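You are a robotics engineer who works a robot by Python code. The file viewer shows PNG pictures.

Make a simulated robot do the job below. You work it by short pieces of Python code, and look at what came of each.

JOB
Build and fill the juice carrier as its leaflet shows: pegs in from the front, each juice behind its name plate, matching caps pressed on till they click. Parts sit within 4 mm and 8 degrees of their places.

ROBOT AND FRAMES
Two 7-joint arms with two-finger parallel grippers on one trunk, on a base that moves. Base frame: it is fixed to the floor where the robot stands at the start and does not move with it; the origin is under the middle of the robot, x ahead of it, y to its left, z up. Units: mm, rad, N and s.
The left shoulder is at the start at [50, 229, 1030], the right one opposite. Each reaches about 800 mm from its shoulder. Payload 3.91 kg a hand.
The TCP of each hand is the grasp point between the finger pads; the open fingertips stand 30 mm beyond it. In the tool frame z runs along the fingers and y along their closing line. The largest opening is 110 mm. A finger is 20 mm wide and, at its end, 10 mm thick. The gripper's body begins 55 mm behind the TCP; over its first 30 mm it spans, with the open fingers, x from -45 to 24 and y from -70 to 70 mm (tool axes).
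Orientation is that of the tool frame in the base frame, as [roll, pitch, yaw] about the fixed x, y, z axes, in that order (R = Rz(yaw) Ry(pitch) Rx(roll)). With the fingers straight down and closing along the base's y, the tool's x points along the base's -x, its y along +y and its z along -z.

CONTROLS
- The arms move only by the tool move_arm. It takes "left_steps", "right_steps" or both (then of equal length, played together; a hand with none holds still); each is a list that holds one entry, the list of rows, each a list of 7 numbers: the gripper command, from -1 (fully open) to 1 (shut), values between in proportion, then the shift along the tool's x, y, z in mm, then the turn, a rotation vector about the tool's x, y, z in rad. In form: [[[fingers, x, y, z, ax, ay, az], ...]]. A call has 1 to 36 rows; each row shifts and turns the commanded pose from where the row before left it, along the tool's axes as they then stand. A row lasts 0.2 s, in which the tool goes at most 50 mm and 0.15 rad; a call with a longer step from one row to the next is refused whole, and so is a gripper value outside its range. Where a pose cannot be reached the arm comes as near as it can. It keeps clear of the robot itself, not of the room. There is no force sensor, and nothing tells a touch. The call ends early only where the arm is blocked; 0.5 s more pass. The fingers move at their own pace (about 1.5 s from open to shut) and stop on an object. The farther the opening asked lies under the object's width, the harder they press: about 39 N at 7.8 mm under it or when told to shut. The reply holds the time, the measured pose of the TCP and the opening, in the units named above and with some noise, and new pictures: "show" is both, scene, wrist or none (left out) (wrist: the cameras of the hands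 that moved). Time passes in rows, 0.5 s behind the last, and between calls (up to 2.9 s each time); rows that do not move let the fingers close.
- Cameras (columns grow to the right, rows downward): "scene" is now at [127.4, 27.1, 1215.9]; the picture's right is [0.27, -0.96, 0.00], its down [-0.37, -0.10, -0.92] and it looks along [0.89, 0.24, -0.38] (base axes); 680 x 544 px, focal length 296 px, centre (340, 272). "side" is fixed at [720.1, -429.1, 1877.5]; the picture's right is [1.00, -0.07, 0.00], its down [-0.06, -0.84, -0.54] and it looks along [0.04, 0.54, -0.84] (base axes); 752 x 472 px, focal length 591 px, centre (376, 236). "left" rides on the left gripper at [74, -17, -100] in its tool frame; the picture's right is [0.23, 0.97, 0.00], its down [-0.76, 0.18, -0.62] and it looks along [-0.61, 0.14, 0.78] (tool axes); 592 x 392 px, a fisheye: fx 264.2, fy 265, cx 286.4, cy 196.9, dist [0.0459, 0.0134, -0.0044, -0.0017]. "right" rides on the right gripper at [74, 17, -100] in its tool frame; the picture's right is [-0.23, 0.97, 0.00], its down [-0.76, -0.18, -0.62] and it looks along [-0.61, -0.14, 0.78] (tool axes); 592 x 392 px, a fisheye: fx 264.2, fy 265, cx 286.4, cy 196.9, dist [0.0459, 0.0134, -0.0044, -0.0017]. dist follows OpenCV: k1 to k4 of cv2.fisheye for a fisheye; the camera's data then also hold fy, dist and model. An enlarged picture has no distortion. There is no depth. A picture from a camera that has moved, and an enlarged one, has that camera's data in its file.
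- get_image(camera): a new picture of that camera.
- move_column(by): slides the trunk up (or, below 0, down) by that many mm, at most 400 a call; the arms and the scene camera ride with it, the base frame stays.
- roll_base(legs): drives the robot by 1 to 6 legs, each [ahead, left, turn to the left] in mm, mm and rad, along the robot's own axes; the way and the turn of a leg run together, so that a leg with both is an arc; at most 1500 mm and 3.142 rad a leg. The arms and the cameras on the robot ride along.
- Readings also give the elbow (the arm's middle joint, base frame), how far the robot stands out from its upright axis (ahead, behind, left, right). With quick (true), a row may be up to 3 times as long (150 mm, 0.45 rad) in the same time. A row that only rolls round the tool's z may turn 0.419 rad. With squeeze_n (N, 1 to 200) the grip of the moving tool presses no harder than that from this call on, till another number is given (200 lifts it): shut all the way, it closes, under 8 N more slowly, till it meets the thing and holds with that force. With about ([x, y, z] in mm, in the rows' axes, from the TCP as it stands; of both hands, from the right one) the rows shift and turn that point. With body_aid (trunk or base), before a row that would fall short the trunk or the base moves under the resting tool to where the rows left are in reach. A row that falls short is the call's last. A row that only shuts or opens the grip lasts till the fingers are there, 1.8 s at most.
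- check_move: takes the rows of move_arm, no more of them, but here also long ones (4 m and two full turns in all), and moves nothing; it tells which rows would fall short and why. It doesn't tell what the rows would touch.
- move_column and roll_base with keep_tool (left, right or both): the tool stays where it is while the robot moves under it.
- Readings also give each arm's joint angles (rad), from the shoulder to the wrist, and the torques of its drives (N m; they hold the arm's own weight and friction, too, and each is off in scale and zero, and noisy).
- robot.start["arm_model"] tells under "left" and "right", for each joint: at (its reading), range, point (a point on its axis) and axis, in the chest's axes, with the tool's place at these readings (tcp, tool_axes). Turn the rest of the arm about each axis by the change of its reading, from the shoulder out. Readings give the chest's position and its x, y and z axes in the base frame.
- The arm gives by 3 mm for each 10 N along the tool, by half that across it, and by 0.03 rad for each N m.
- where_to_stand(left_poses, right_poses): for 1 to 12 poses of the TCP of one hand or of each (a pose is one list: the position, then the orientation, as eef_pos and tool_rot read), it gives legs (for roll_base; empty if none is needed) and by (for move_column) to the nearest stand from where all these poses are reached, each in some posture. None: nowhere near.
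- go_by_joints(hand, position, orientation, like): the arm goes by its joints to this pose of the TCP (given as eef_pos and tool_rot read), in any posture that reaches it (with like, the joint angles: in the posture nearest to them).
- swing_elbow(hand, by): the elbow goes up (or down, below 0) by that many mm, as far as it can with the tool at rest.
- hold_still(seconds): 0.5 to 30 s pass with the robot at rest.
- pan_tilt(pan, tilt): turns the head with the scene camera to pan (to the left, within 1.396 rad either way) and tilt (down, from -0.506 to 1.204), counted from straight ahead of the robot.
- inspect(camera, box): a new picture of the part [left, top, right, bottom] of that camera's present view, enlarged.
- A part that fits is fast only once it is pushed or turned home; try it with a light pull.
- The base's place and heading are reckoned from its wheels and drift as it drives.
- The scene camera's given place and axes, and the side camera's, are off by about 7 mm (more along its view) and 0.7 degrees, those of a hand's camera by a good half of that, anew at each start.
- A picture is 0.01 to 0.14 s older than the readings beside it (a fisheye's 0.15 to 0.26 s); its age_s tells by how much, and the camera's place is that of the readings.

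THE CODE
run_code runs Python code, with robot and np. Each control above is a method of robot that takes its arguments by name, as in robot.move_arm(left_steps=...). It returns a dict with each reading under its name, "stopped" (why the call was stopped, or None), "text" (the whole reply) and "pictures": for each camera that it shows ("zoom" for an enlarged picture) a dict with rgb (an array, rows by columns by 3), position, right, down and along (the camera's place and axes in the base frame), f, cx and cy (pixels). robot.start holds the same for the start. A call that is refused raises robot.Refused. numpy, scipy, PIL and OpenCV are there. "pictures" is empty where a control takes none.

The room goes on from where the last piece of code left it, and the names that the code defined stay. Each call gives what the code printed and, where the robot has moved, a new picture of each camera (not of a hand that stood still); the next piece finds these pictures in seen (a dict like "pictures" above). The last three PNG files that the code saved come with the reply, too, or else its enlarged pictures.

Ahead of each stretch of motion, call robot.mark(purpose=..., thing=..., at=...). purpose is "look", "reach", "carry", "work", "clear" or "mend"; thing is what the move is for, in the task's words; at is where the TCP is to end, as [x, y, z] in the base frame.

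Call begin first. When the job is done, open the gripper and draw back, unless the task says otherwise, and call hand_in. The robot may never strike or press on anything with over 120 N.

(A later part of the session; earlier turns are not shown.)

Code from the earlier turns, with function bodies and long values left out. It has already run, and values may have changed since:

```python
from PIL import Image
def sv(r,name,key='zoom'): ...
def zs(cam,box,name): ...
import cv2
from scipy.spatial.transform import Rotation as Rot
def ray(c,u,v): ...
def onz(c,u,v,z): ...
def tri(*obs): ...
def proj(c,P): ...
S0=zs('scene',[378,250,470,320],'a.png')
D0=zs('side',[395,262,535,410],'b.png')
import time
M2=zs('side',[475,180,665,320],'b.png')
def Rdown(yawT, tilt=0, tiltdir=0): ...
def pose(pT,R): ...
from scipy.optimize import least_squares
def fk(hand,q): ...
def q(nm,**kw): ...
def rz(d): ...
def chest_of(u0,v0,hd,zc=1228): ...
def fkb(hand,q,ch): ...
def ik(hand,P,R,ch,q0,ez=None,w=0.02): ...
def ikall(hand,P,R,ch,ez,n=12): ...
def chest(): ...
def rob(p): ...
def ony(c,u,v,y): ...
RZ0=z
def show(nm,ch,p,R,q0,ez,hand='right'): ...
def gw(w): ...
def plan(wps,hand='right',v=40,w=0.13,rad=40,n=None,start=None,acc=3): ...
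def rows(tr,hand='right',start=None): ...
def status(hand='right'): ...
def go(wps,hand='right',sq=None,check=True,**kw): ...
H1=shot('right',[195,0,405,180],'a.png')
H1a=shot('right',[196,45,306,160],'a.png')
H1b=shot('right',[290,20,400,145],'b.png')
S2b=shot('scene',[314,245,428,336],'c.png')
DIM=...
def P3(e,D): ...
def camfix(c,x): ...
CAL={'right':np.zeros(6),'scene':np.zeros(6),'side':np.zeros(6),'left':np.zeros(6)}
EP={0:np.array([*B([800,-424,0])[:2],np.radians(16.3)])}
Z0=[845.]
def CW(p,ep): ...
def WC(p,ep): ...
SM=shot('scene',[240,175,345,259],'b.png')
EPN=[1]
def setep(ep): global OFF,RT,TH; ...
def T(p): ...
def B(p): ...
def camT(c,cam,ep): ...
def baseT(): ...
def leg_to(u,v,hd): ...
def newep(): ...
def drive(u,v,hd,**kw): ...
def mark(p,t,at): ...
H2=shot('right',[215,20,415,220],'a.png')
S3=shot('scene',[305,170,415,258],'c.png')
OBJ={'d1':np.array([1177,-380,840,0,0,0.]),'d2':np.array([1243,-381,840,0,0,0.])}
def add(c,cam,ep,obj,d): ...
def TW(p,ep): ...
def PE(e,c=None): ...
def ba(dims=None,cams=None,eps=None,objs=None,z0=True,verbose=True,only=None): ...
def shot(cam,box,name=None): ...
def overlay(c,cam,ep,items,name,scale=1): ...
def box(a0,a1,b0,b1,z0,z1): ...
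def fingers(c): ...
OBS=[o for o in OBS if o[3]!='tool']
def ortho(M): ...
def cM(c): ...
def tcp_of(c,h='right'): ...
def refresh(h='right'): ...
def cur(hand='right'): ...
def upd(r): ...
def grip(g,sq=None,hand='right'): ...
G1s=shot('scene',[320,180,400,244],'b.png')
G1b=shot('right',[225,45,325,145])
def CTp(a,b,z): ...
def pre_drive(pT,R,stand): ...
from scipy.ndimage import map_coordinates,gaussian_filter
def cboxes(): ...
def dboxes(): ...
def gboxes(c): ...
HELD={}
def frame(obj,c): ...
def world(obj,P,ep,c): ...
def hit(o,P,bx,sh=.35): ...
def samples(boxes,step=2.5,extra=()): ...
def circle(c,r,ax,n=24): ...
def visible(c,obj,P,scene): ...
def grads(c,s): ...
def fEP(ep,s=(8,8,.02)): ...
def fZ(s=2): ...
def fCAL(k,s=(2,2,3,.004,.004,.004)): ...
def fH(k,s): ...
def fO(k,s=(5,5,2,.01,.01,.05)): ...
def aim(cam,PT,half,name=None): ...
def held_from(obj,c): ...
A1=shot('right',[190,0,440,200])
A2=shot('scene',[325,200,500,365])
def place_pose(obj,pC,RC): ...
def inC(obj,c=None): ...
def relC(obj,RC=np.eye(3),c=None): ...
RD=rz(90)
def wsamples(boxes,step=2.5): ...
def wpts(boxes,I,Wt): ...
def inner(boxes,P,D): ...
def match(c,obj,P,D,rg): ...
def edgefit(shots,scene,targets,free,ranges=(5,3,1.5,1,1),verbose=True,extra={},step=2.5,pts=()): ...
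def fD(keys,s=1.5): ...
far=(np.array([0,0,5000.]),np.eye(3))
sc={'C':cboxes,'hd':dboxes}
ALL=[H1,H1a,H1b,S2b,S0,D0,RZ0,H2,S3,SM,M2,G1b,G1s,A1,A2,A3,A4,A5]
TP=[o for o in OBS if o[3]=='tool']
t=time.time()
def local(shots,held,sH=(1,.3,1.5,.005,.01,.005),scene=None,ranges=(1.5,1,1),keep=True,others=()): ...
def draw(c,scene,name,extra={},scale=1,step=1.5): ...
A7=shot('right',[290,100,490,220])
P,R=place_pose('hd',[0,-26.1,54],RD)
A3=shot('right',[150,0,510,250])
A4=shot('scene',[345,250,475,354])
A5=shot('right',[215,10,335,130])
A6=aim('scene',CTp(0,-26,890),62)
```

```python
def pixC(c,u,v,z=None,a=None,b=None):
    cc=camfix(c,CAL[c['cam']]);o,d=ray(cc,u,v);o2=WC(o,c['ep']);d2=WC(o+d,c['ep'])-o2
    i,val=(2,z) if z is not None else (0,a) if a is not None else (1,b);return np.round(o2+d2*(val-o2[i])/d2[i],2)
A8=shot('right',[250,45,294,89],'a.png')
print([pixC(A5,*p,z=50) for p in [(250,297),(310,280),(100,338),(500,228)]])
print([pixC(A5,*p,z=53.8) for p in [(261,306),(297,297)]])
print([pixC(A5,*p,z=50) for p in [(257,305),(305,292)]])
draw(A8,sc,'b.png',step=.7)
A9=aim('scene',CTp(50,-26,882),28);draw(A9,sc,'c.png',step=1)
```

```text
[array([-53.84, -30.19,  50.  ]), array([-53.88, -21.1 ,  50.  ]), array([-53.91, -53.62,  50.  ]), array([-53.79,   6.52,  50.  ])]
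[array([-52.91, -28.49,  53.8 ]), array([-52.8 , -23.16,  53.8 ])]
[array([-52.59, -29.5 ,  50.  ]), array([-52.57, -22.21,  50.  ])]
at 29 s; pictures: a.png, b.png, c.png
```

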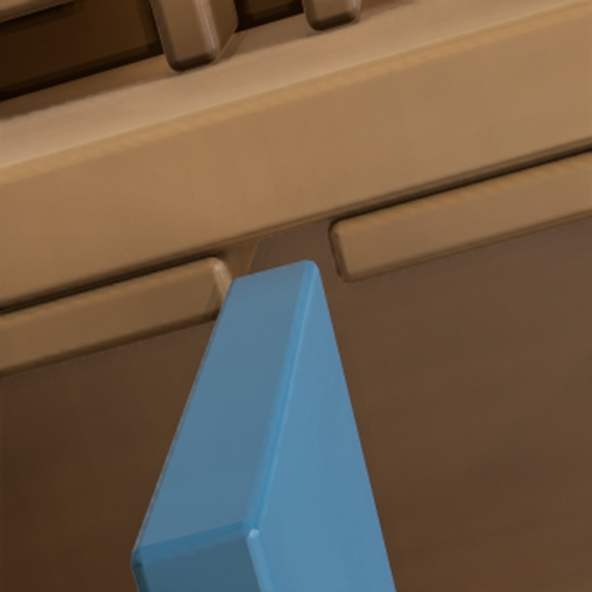

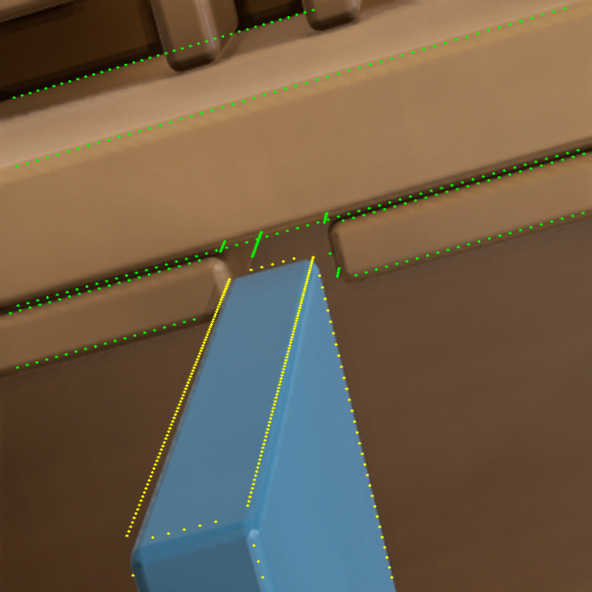

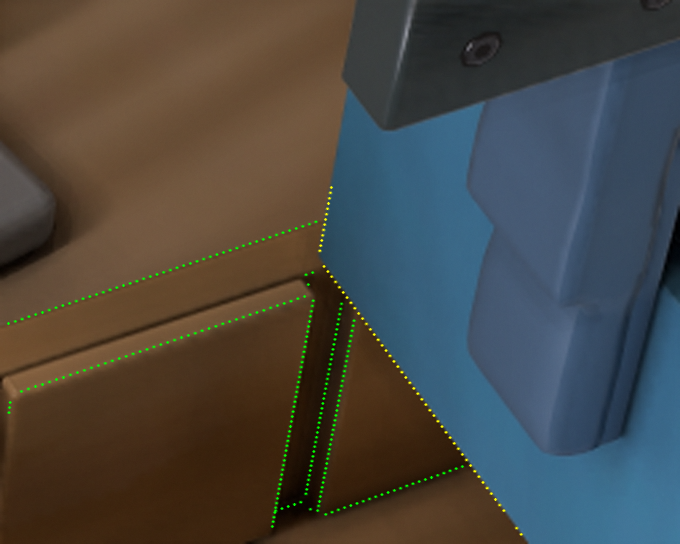

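```python
def nudge(d,rot=(0,0,0),about=None,g=None,hand='right',**kw):
    """shift d (mm) and turn rot (deg) in carrier axes"""
    Rw=Rot.from_euler('z',EP[EPN[0]][2]).as_matrix();P,R=cur(hand);Q=Rot.from_rotvec(Rw@np.radians(rot)).as_matrix();A=P if about is None else about
    return go([(A+Q@(P-A)+Rw@np.array(d,float),Q@R,g)],hand,**kw)
r=nudge([0,.15,-12],(0,0,.3),v=5);relC('hd',RD)
A5=shot('right',[215,10,335,130],'a.png');A6=aim('scene',CTp(0,-26,880),70,'b.png')
```

```text
right t 30.3 TCP [ 796.  -440.1  938.6] z-axis [ 0.009 -0.005 -1.   ] x-axis [-0.978  0.207 -0.01 ] w 5.8 
  q [1.913, 1.541, -2.138, 2.229, -1.71, 1.386, -2.241] elbow [ 555.2 -611.1 1184.8] chest z 1189.0 
  tq [2.23, -3.91, 3.99, 0.5, -0.21, -0.55, -0.14] stopped None
  rows 5 miss [-0.6 -0.8  1.9] rot [-0.1  -0.47  0.06]
hd in carrier [  0.04 -27.06  43.73] rot deg [ 0.15 -0.4  -0.04]
at 30 s; pictures: scene, right, side, a.png, b.png
```

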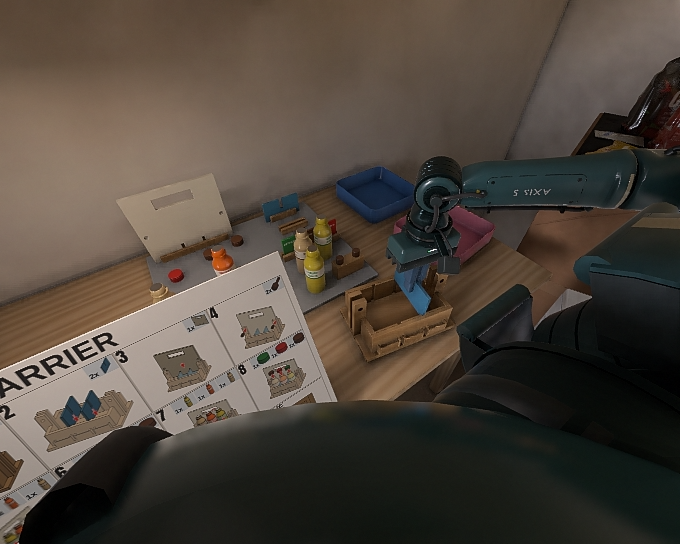

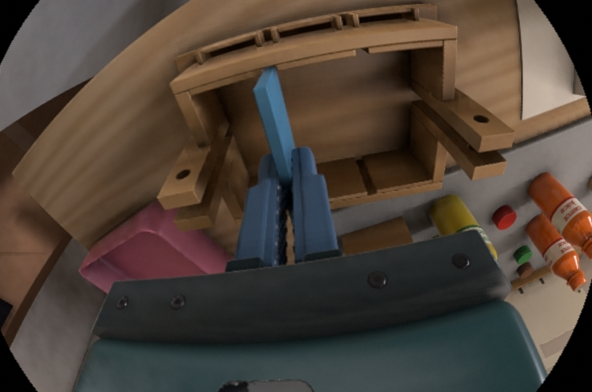

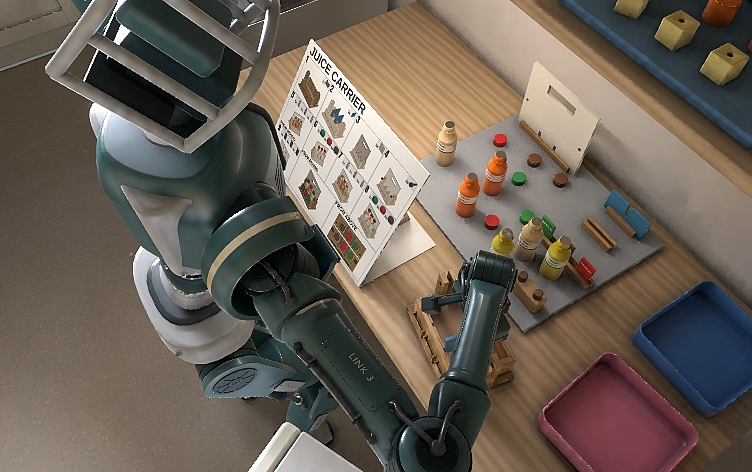

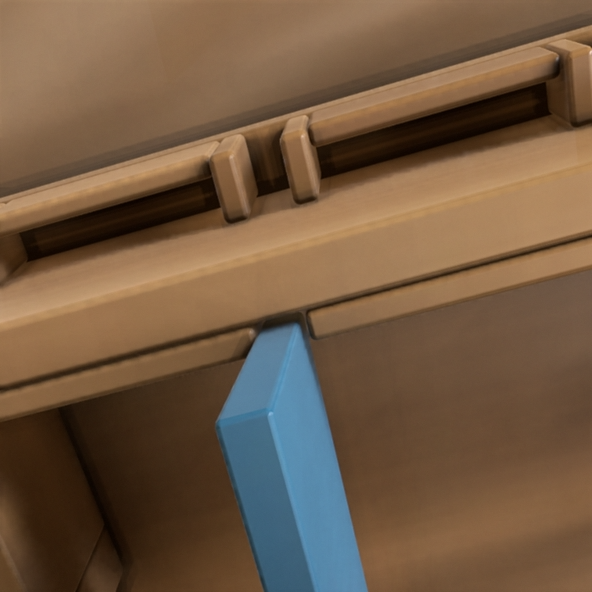

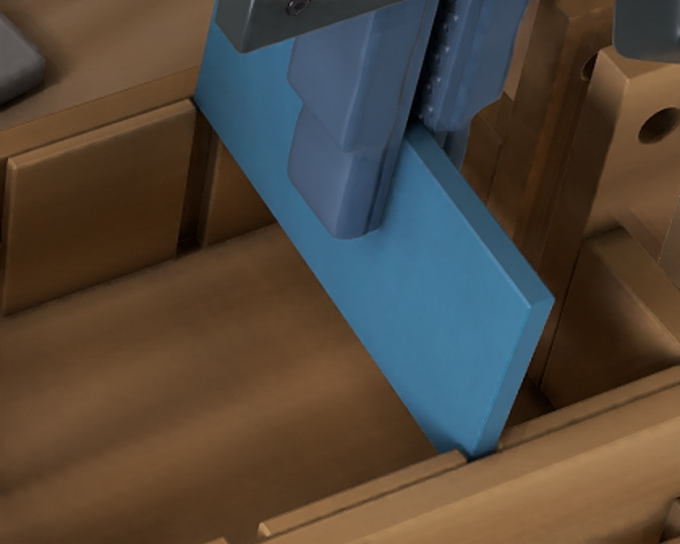

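```python
A3=shot('right',[150,0,510,250]);A4=shot('scene',[345,250,475,354])
local([A3,A4,A5,A6],'hd',sH=(3,.1,3,.1,.1,.1),ranges=(4,3,2,1,1));p,R=relC('hd',RD)
for e in [(0,53,0),(0,-53,0)]: print(p+R@e)
A9=aim('scene',CTp(50,-26,882),28,'a.png');draw(A9,sc,'b.png',step=1);draw(A5,sc,'c.png')
```

```text
[('right', 3, 'C', 1053, 0.46), ('right', 3, 'hd', 78, 0.22), ('scene', 3, 'C', 1224, 0.17), ('scene', 3, 'hd', 108, 0.08), ('right', 3, 'C', 188, 0.26), ('right', 3, 'hd', 61, 0.17), ('scene', 3, 'C', 417, 0.13), ('scene', 3, 'hd', 108, 0.1)]
  change [-0.063 -0.588 -0.004  1.185  6.116 20.054 -3.52   0.033 -0.007  0.012 -0.793 -0.013 -0.995 -0.04  -0.044 -0.093]
hd in carrier [  1.15 -26.52  43.54] rot deg [ 0.28 -5.22  0.1 ]
[-51.631 -26.599  38.719]
[ 53.929 -26.434  48.368]
at 30 s; pictures: a.png, b.png, c.png
```

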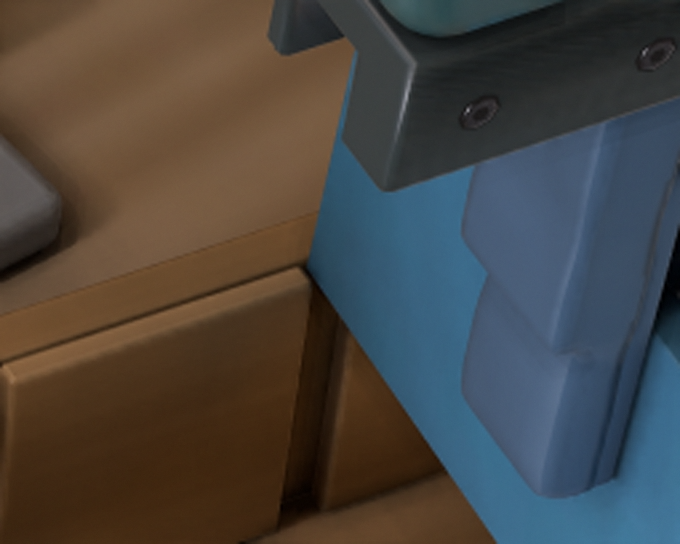

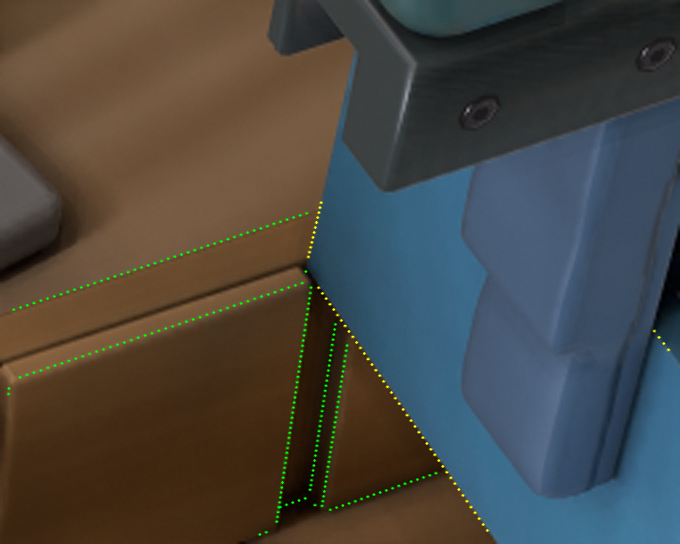

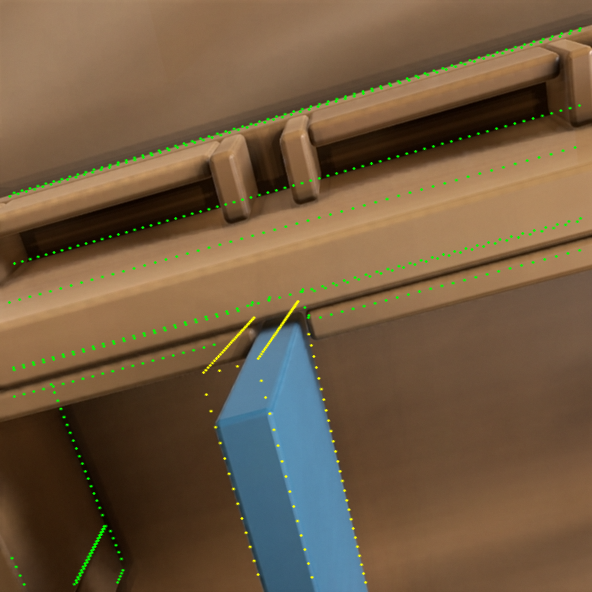

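```python
CAL['scene']=CAL['scene']-np.array([6.116,20.054,-3.52,0.033,-0.007,0.012])
D1=shot('side',[395,262,535,410]);
Image.fromarray(np.concatenate([D0['rgb'][:,150:560],D1['rgb'][:,150:560]],1)).save('a.png')
Image.fromarray(A4['rgb']).save('b.png');Image.fromarray(A3['rgb']).save('c.png')
```

```text
at 30 s; pictures: a.png, b.png, c.png
```

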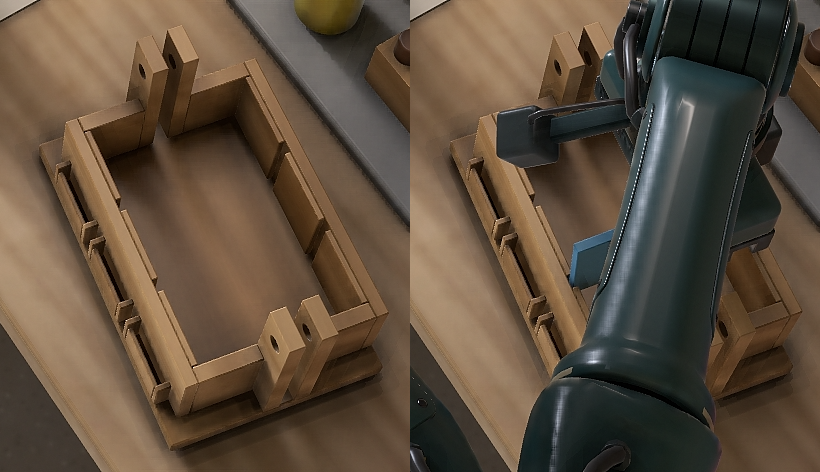

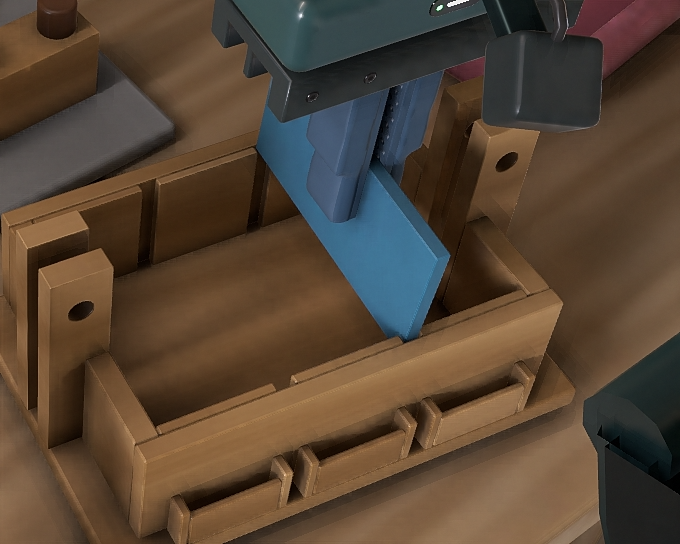

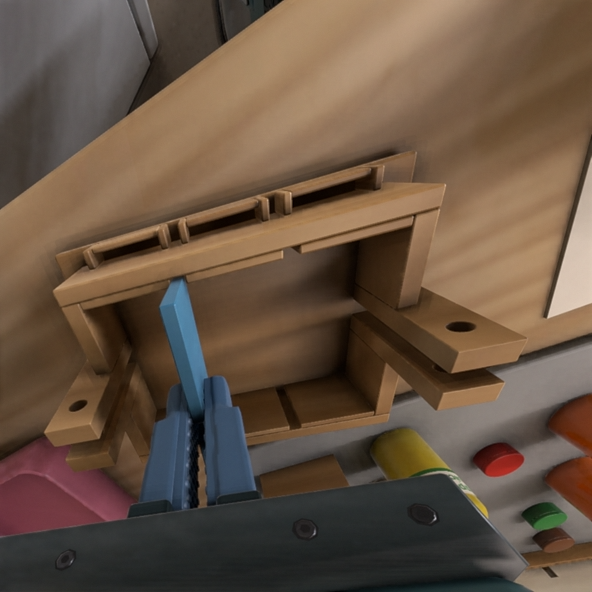

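```python
TILT=[np.zeros(3)]
_frame0=frame
def frame(obj,c):
    R,t=_frame0(obj,c)
    if obj=='C': return R@Rot.from_rotvec([TILT[0][0],TILT[0][1],0]).as_matrix(),t+[0,0,TILT[0][2]]
    return R,t
def fT(s=(.05,.05,5)): return (lambda:TILT[0],lambda v:TILT.__setitem__(0,v),s)
Z0[0]=829.9;EP[3]=EP[3]+[0.063,0.588,0.004];TILT[0]=np.array([0,.035,2.])
HELD['hd']=np.r_[-1.5,.2,64.5,Rot.from_matrix(Rot.from_euler('y',-2.5,degrees=True).as_matrix()@Rot.from_rotvec([-2.225,-2.221,0.009]).as_matrix()).as_rotvec()]
d=edgefit([A3,A4,A5,A6],sc,['C'],[fEP(3,(3,3,.01)),fT(),fCAL('scene',(.5,.5,.5,.001,.001,.001))],ranges=(4,3,2,1,1));print(d,np.degrees(TILT[0][:2]),TILT[0][2])
d=edgefit([A4,A5,A6,A8n:=shot('right',[245,55,315,125])],sc,['hd'],[fH('hd',(3,.1,3,.1,.1,.1))],ranges=(4,3,2,1,1));print(d,HELD['hd'])
p,R=relC('hd',RD);Rc_,tc_=frame('C',A5);Rh,th_=frame('hd',A5)
for e in [(0,53,0),(0,-53,0)]: print(Rc_.T@(Rh@e+th_-tc_))
draw(A9,sc,'b.png',step=1);draw(A5,sc,'a.png');draw(A4,sc,'c.png')
```

```text
[('right', 3, 'C', 1365, 0.25), ('scene', 3, 'C', 1169, 0.19), ('right', 3, 'C', 264, 0.3), ('scene', 3, 'C', 368, 0.16)]
[-0.143 -0.678 -0.002 -0.001  0.004 -0.29  -0.001  0.051 -0.17  -0.     0.001 -0.   ] [-0.052  2.216] 1.710274807706032
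   [('scene', 3, 'hd', 83, 0.13), ('right', 3, 'hd', 51, 0.14), ('scene', 3, 'hd', 87, 0.14), ('right', 3, 'hd', 49, 0.15)]
[ 0.484  0.02  -1.031 -0.005  0.001  0.003] [-1.016  0.22  63.469  2.195  2.197  0.042]
hd in carrier [  0.45 -26.39  45.22] rot deg [ 0.17 -3.07 -0.09]
[-54.01  -26.346  38.584]
[ 51.539 -26.521  48.353]
at 30 s; pictures: b.png, a.png, c.png
```

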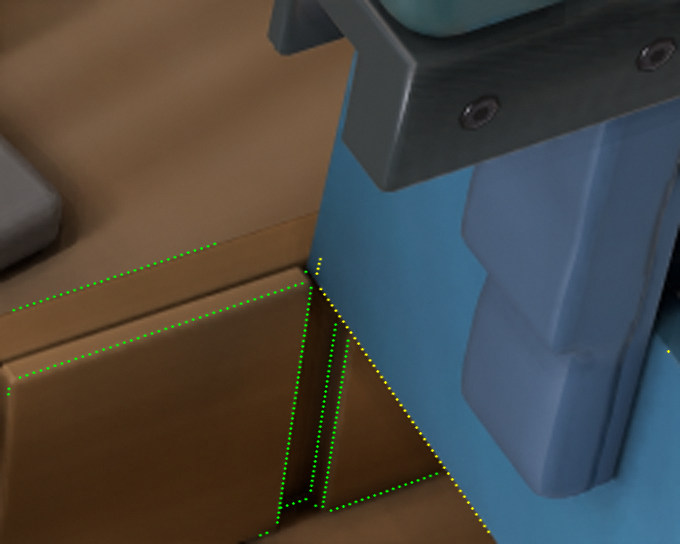

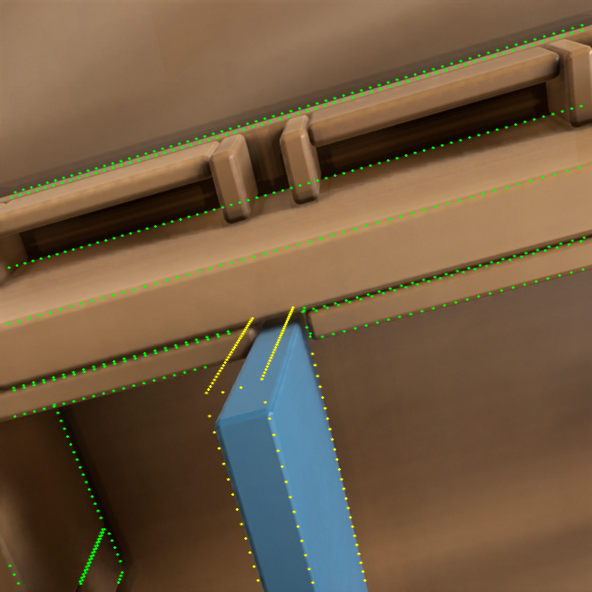

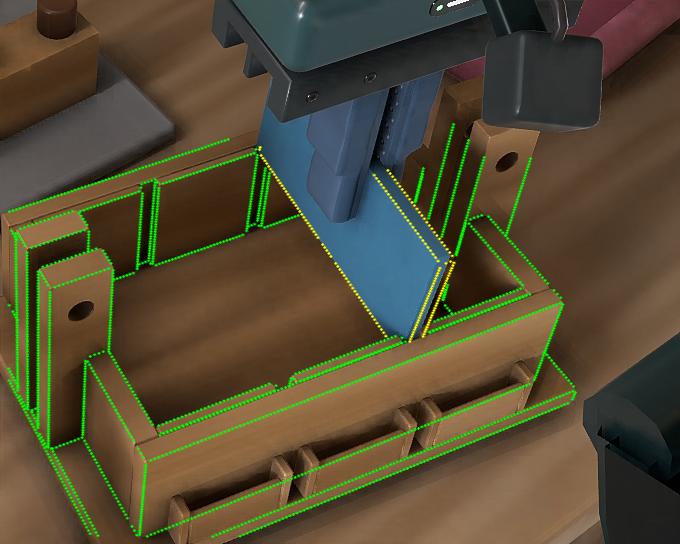

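```python
def ptfit(obs,free):
    """obs: list of (shot,obj,point,uv)"""
    x0=np.concatenate([np.atleast_1d(g()) for g,s,sg in free]).astype(float);sig=np.concatenate([np.atleast_1d(sg) for g,s,sg in free]).astype(float)
    def f(x):
        i=0
        for g,s,sg in free: n=len(np.atleast_1d(sg));s(x[i:i+n].copy());i+=n
        return np.concatenate([(proj(camfix(c,CAL[c['cam']]),world(o,np.array([p],float),c['ep'],c))[0]-uv)/1.5 for c,o,p,uv in obs]+[(x-x0)/sig])
    s=least_squares(f,x0,x_scale=sig);print('res px',np.round(f(s.x)[:2*len(obs)]*1.5,1));setep(EPN[0]);return s.x-x0
dt,dL,dH=2.9,53,59.8
ptfit([(A5,'hd',(-dt,dL,dH),(216,423)),(A5,'hd',(dt,dL,dH),(271,412)),(A5,'hd',(dt,dL,0),(299,322)),(A6,'hd',(dt,dL,dH),(531,305)),(A6,'hd',(-dt,dL,dH),(555,298)),(A9,'hd',(dt,-dL,0),(308,272))],[fH('hd',(3,.1,3,.1,.1,.1))])
d=edgefit([A4,A5,A6,A8n],sc,['hd'],[fH('hd',(1,.1,1,.02,.02,.02))],ranges=(1,1));print(d,HELD['hd'])
def ends(c):
    Rc_,tc_=frame('C',c);Rh,th_=frame('hd',c);print([np.round(Rc_.T@(Rh@e+th_-tc_),2) for e in [(0,53,0),(0,-53,0)]])
p,R=relC('hd',RD);ends(A5)
draw(A9,sc,'b.png',step=1);draw(A5,sc,'a.png');draw(A6,sc,'c.png')
```

```text
res px [-2.3  2.  -0.4 -1.4  1.9 -7.1 -4.3  1.3 -1.4 -1.7 -4.3 -3. ]
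   [('scene', 3, 'hd', 102, 0.08), ('right', 3, 'hd', 67, 0.17), ('scene', 3, 'hd', 102, 0.11), ('right', 3, 'hd', 65, 0.17)]
[ 0.653  0.037 -0.186 -0.009  0.005 -0.016] [-3.08   0.053 63.66   2.196  2.203  0.038]
hd in carrier [  2.51 -26.56  45.05] rot deg [ 0.09 -2.8  -0.2 ]
[array([-51.96, -26.41,  38.74]), array([ 53.63, -26.8 ,  48.01])]
at 30 s; pictures: b.png, a.png, c.png
```

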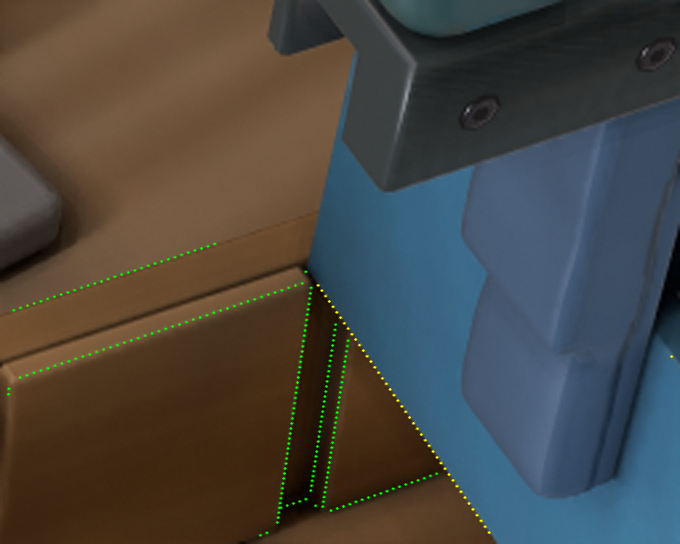

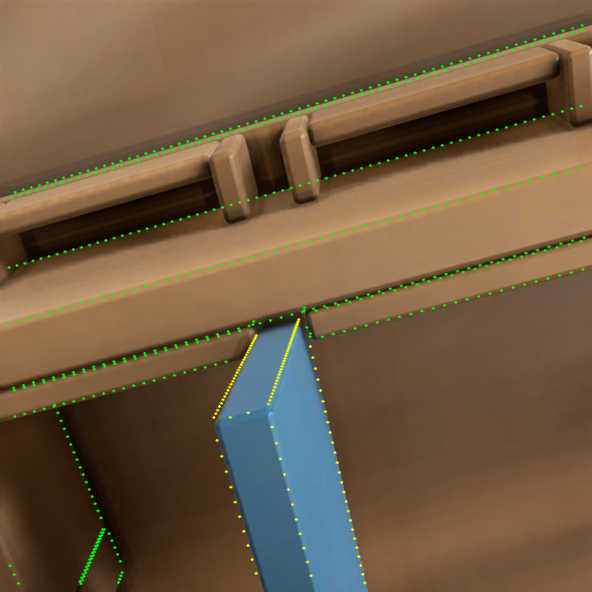

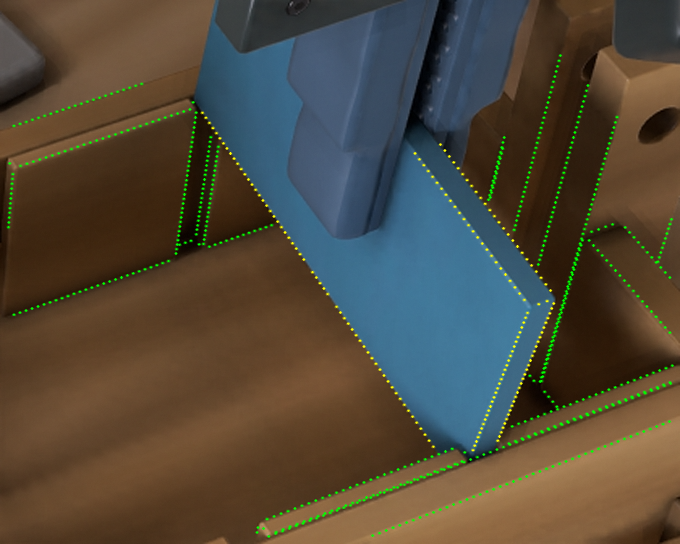

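```python
mark('mend','first divider: free its rear corner',CTp(0,-26,940))
r=nudge([-2.9,.6,2.5],(0,0,.2),v=3,n=3)
TILT[0]=np.zeros(3)
A3=shot('right',[150,0,510,250]);A4=shot('scene',[345,250,475,354]);A5=shot('right',[215,10,335,130]);A6=aim('scene',CTp(0,-26,880),70);A8=shot('right',[245,50,315,120]);A9=aim('scene',CTp(50,-26,882),28)
d=edgefit([A3,A4,A5,A6],sc,['C'],[fEP(3,(3,3,.01)),fT((.005,.005,1)),fCAL('scene',(.5,.5,.5,.001,.001,.001))],ranges=(3,2,1,1));print(d,np.degrees(TILT[0][:2]),TILT[0][2])
d=edgefit([A4,A5,A6,A8,A9],sc,['hd'],[fH('hd',(1,.1,1,.02,.02,.02))],ranges=(1.5,1));print(d,HELD['hd']);relC('hd',RD);ends(A5)
Image.fromarray(A8['rgb']).save('a.png');Image.fromarray(A9['rgb']).save('b.png');draw(A6,sc,'c.png')
```

```text
right t 31.1 TCP [ 794.6 -439.8  939.9] z-axis [ 0.003 -0.002 -1.   ] x-axis [-0.979  0.205 -0.003] w 5.8 
  q [1.913, 1.546, -2.135, 2.231, -1.703, 1.391, -2.246] elbow [ 553.8 -613.1 1185.9] chest z 1188.9 
  tq [3.48, -3.58, 4.8, 0.1, -0.49, -0.2, -0.14] stopped None
  rows 3 miss [ 0.9 -1.3 -1.2] rot [ 0.16  0.35 -0.17]
   [('right', 3, 'C', 1367, 0.29), ('scene', 3, 'C', 1168, 0.2), ('right', 3, 'C', 278, 0.2), ('scene', 3, 'C', 356, 0.16)]
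[ -0.933  -0.66    0.001   0.003   0.021   2.169  -0.106 -13.024   0.059  -0.019   0.001  -0.002] [0.158 1.231] 2.168588832498132
   [('scene', 3, 'hd', 106, 0.09), ('right', 3, 'hd', 68, 0.25), ('scene', 3, 'hd', 107, 0.08), ('right', 3, 'hd', 62, 0.18), ('scene', 3, 'hd', 16, 0.03)]
[ 0.546  0.069 -1.666  0.008  0.008 -0.023] [-2.534  0.122 61.994  2.204  2.211  0.015]
hd in carrier [  0.83 -26.53  47.98] rot deg [ 0.34 -1.36 -0.24]
[array([-53.1 , -26.18,  43.49]), array([ 52.79, -26.63,  48.29])]
at 31 s; pictures: scene, side, a.png, b.png, c.png
```

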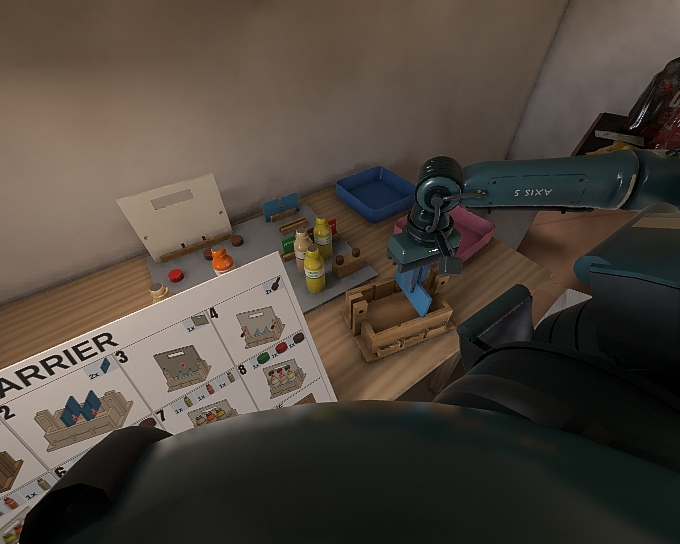

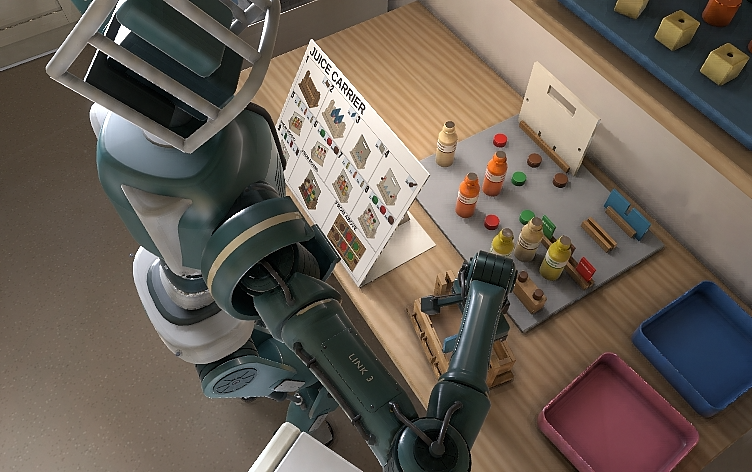

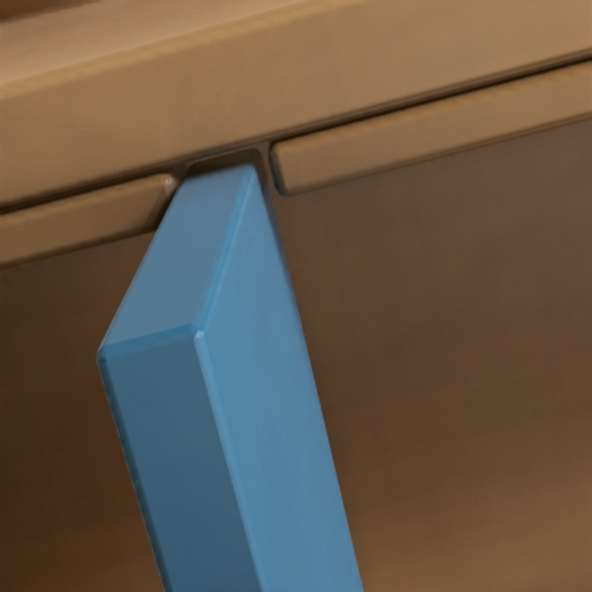

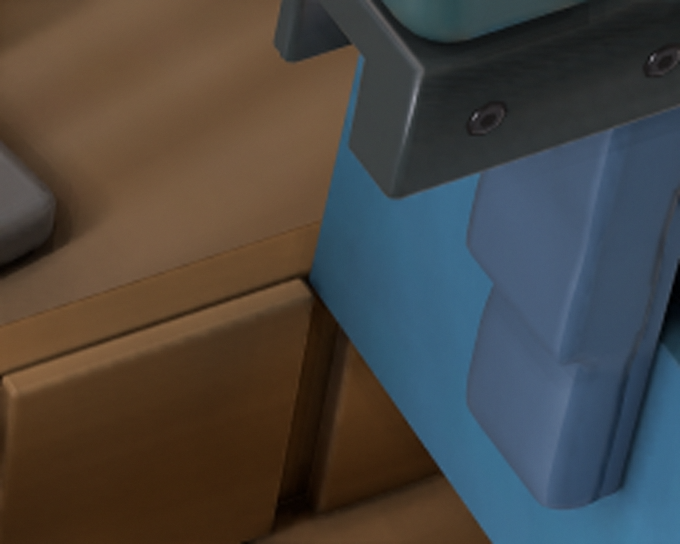

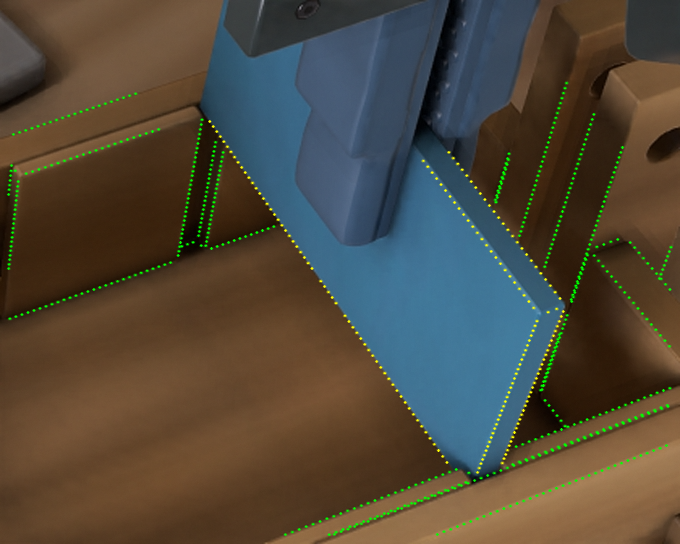

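```python
CAL['scene']=np.array([5.4,5.6,-18.5,*np.radians([-0.56,-0.66,0.41])]);TILT[0]=np.zeros(3)
def edgefit(shots,scene,targets,free,ranges=(5,3,1.5,1,1),verbose=True,step=2.5,pts=(),pw=4):
    x0=np.concatenate([np.atleast_1d(g()) for g,s,sg in free]).astype(float);sig=np.concatenate([np.atleast_1d(sg) for g,s,sg in free]).astype(float)
    def setx(x):
        i=0
        for g,s,sg in free: n=len(np.atleast_1d(sg));s(x[i:i+n].copy());i+=n
    def bx(v): return v() if callable(v) else v
    x=x0.copy()
    for rg in ranges:
        M=[]
        for c in shots:
            scn={k:bx(v) for k,v in c.get('scene',scene).items()}
            for obj in targets:
                if obj not in scn: continue
                I,Wt,D=wsamples(scn[obj],step if obj=='C' else step/2.5);P=wpts(scn[obj],I,Wt);ok=inner(scn[obj],P,D);ok&=visible(c,obj,P,scn)
                if ok.sum()<4: continue
                I,Wt,D,P=I[ok],Wt[ok],D[ok],P[ok];g,tg,n,k,wt=match(c,obj,P,D,rg)
                M.append((c,obj,c.get('scene',scene)[obj],I[g],Wt[g],tg[g],n[g],k[g],wt[g]))
        def f(x,det=False):
            setx(x);r=[];cache={}
            for c,obj,fb,I,Wt,tg,n,k,wt in M:
                if id(fb) not in cache: cache[id(fb)]=bx(fb)
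                e=((proj(camfix(c,CAL[c['cam']]),world(obj,wpts(cache[id(fb)],I,Wt),c['ep'],c))-tg)*n).sum(1)
                if det: r.append(e/k);continue
                e=e/np.hypot(.8,max(.3,rg/3)*k);r.append(np.sqrt(wt)*np.sign(e)*np.sqrt(np.log1p(e*e)))
            if det: return r
            for c,o,p,uv in pts: r.append((proj(camfix(c,CAL[c['cam']]),world(o,np.array([p],float),c['ep'],c))[0]-uv)*pw/1.5)
            return np.concatenate(r+[pw*(x-x0)/sig])
        x=least_squares(f,x,x_scale=sig,max_nfev=12).x;setx(x)
    if verbose: print('  ',[(m[0]['cam'],m[1],len(e),round(float(np.median(np.abs(e))),2)) for m,e in zip(M,f(x,True))])
    setep(EPN[0]);return x-x0
r=nudge([-2.0,.2,1.8],v=2,n=3)
A8=shot('right',[245,50,315,120],'a.png');A9=aim('scene',CTp(50,-26,882),28,'b.png')
A3=shot('right',[150,0,510,250]);A4=shot('scene',[345,250,475,354]);A5=shot('right',[215,10,335,130]);A6=aim('scene',CTp(0,-26,880),70)
d=edgefit([A3,A4,A5,A6],sc,['C'],[fEP(3,(3,3,.01)),fT((.005,.005,1.5)),fCAL('scene',(1,1,1,.002,.002,.002))],ranges=(3,2,1,1));print(d,np.degrees(TILT[0][:2]),TILT[0][2])
d=edgefit([A4,A5,A6,A8,A9],sc,['hd'],[fH('hd',(2,.1,1,.03,.03,.03))],ranges=(3,1.5,1));print(d,HELD['hd']);relC('hd',RD);ends(A5)
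draw(A6,sc,'c.png')
```

```text
right t 32.0 TCP [ 793.5 -440.   941.2] z-axis [ 0.005 -0.002 -1.   ] x-axis [-0.978  0.207 -0.005] w 5.8 
  q [1.915, 1.557, -2.131, 2.239, -1.705, 1.396, -2.243] elbow [ 551.9 -612.2 1185.8] chest z 1187.4 
  tq [2.71, -2.51, 4.9, 2.12, -0.08, 0.4, -0.2] stopped None
  rows 3 miss [-0.3 -0.9 -0.4] rot [-0.01 -0.12 -0.07]
   [('right', 'C', 1361, 0.26), ('scene', 'C', 1152, 0.15), ('right', 'C', 277, 0.25), ('scene', 'C', 340, 0.12)]
[-0.197 -0.51   0.001 -0.002  0.001  1.206  0.43   0.166 -0.901 -0.     0.002 -0.   ] [-0.089  0.054] 1.2056802076291555
   [('scene', 'hd', 281, 0.12), ('right', 'hd', 176, 0.16), ('scene', 'hd', 281, 0.12), ('right', 'hd', 163, 0.13), ('scene', 'hd', 50, 0.02)]
[ 0.115  0.047  1.562 -0.011 -0.001  0.012] [-2.419  0.169 63.557  2.193  2.21   0.027]
hd in carrier [ -0.95 -26.81  47.77] rot deg [ 0.37 -2.14 -0.65]
[array([-53.95, -26.28,  44.49]), array([ 51.97, -27.49,  48.55])]
at 32 s; pictures: scene, side, a.png, b.png, c.png
```

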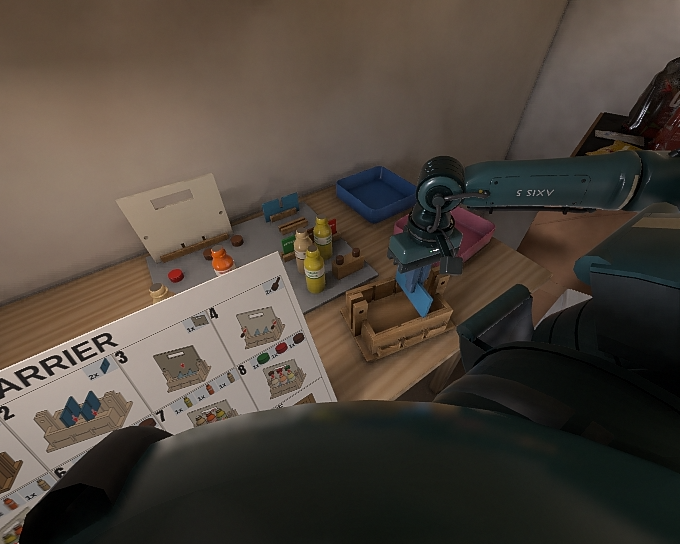

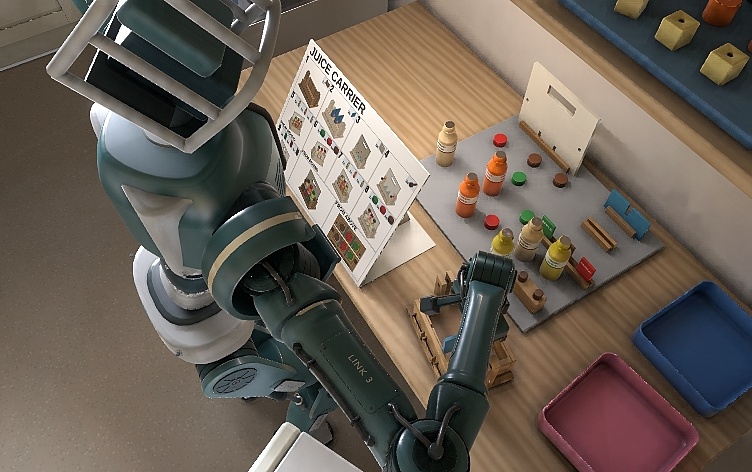

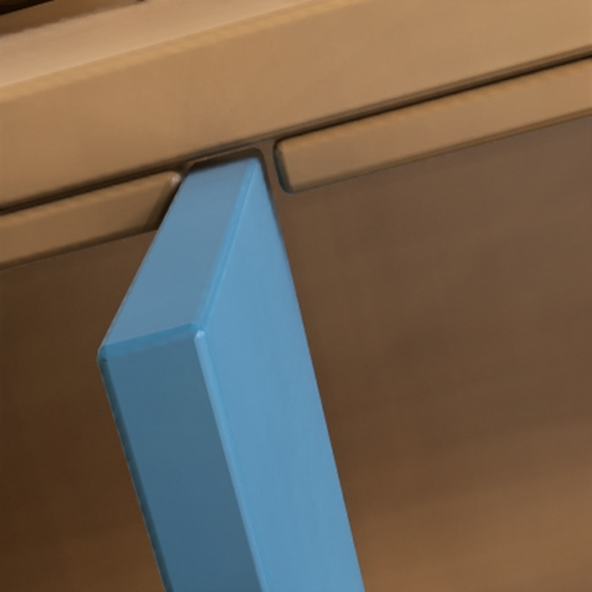

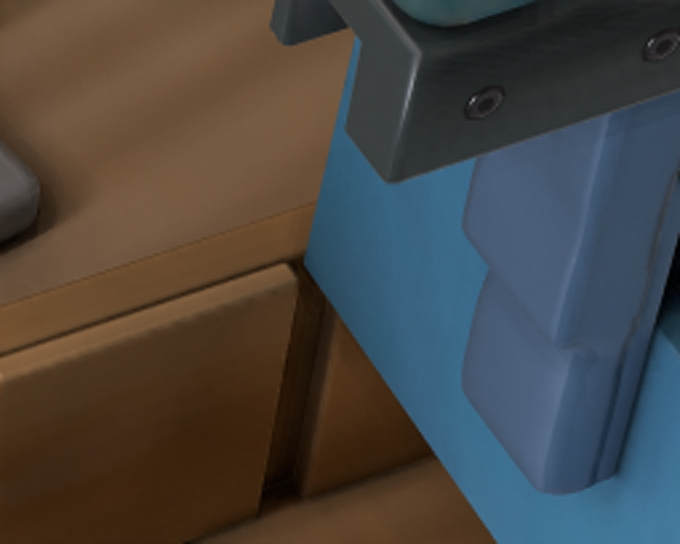

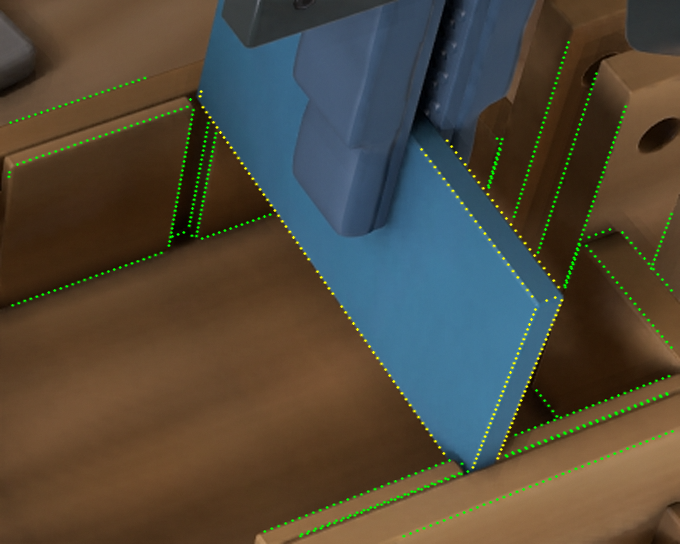

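```python
def seq(steps,hand='right',**kw):
    """steps: (shift, turn deg, pivot or None) in carrier axes, one after the other"""
    Rw=Rot.from_euler('z',EP[EPN[0]][2]).as_matrix();P,R=cur(hand);w=[]
    for st in steps:
        d,rot,A=st[:3];Q=Rot.from_rotvec(Rw@np.radians(rot)).as_matrix();A=P if A is None else A
        P=A+Q@(P-A)+Rw@np.array(d,float);R=Q@R;w.append((P,R,st[3] if len(st)>3 else None,0))
    return go(w,hand,**kw)
Rh,th_=frame('hd',A5);piv=Rh@[0,53,0]+th_
mark('carry','first divider',CTp(0,-26,893))
r=seq([((0,.1,0),(0,0,.7),piv),((.2,0,-1),(0,2.1,0),piv),((0,0,-4),(0,0,0),None)],v=2,w=.012)
def look_div(b,fit=True):
    global A3,A4,A5,A6,A8,A9
    A8=shot('right',[245,50,315,120],'a.png');A9=aim('scene',CTp(50,b,882),28,'b.png')
    A3=shot('right',[130,0,530,260]);A4=shot('scene',[345,250,475,354]);A5=shot('right',[215,10,335,130]);A6=aim('scene',CTp(0,b,880),70)
    if fit:
        d=edgefit([A3,A4,A5,A6],sc,['C'],[fEP(EPN[0],(3,3,.01)),fT((.005,.005,1.5)),fCAL('scene',(1,1,1,.002,.002,.002))],ranges=(3,2,1,1));print(d,np.degrees(TILT[0][:2]),TILT[0][2])
        d=edgefit([A4,A5,A6,A8,A9],sc,['hd'],[fH('hd',(2,.1,1,.03,.03,.03))],ranges=(3,1.5,1));print(d,HELD['hd']);relC('hd',RD);ends(A5)
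    draw(A6,sc,'c.png')
look_div(-26)
```

```text
right t 34.0 TCP [ 796.1 -437.9  934.1] z-axis [-0.034 -0.    -0.999] x-axis [-0.981  0.193  0.033] w 5.8 
  q [1.895, 1.518, -2.136, 2.206, -1.681, 1.393, -2.26] elbow [ 565.  -608.5 1191.3] chest z 1187.4 
  tq [2.99, -2.49, 4.1, 2.4, 0.35, -0.04, -0.13] stopped None
  rows 9 miss [-0.5  1.5 -0.2] rot [-0.32  0.16  0.17]
   [('right', 'C', 1366, 0.3), ('scene', 'C', 1188, 0.18), ('right', 'C', 270, 0.25), ('scene', 'C', 384, 0.14)]
[-0.046  0.987 -0.001 -0.    -0.001 -1.748 -0.568  0.694  0.4   -0.001 -0.001 -0.   ] [-0.108  0.022] -0.5425279160107834
   [('scene', 'hd', 267, 0.11), ('right', 'hd', 168, 0.19), ('scene', 'hd', 267, 0.13), ('right', 'hd', 154, 0.1), ('scene', 'hd', 41, 0.05)]
[-0.453  0.016  0.2   -0.003 -0.001  0.004] [-2.872  0.185 63.757  2.19   2.209  0.031]
hd in carrier [ -1.33 -25.98  40.41] rot deg [ 0.07 -0.18  0.2 ]
[array([-54.34, -26.24,  40.72]), array([ 51.66, -25.88,  41.09])]
at 34 s; pictures: scene, right, side, a.png, b.png, c.png
```

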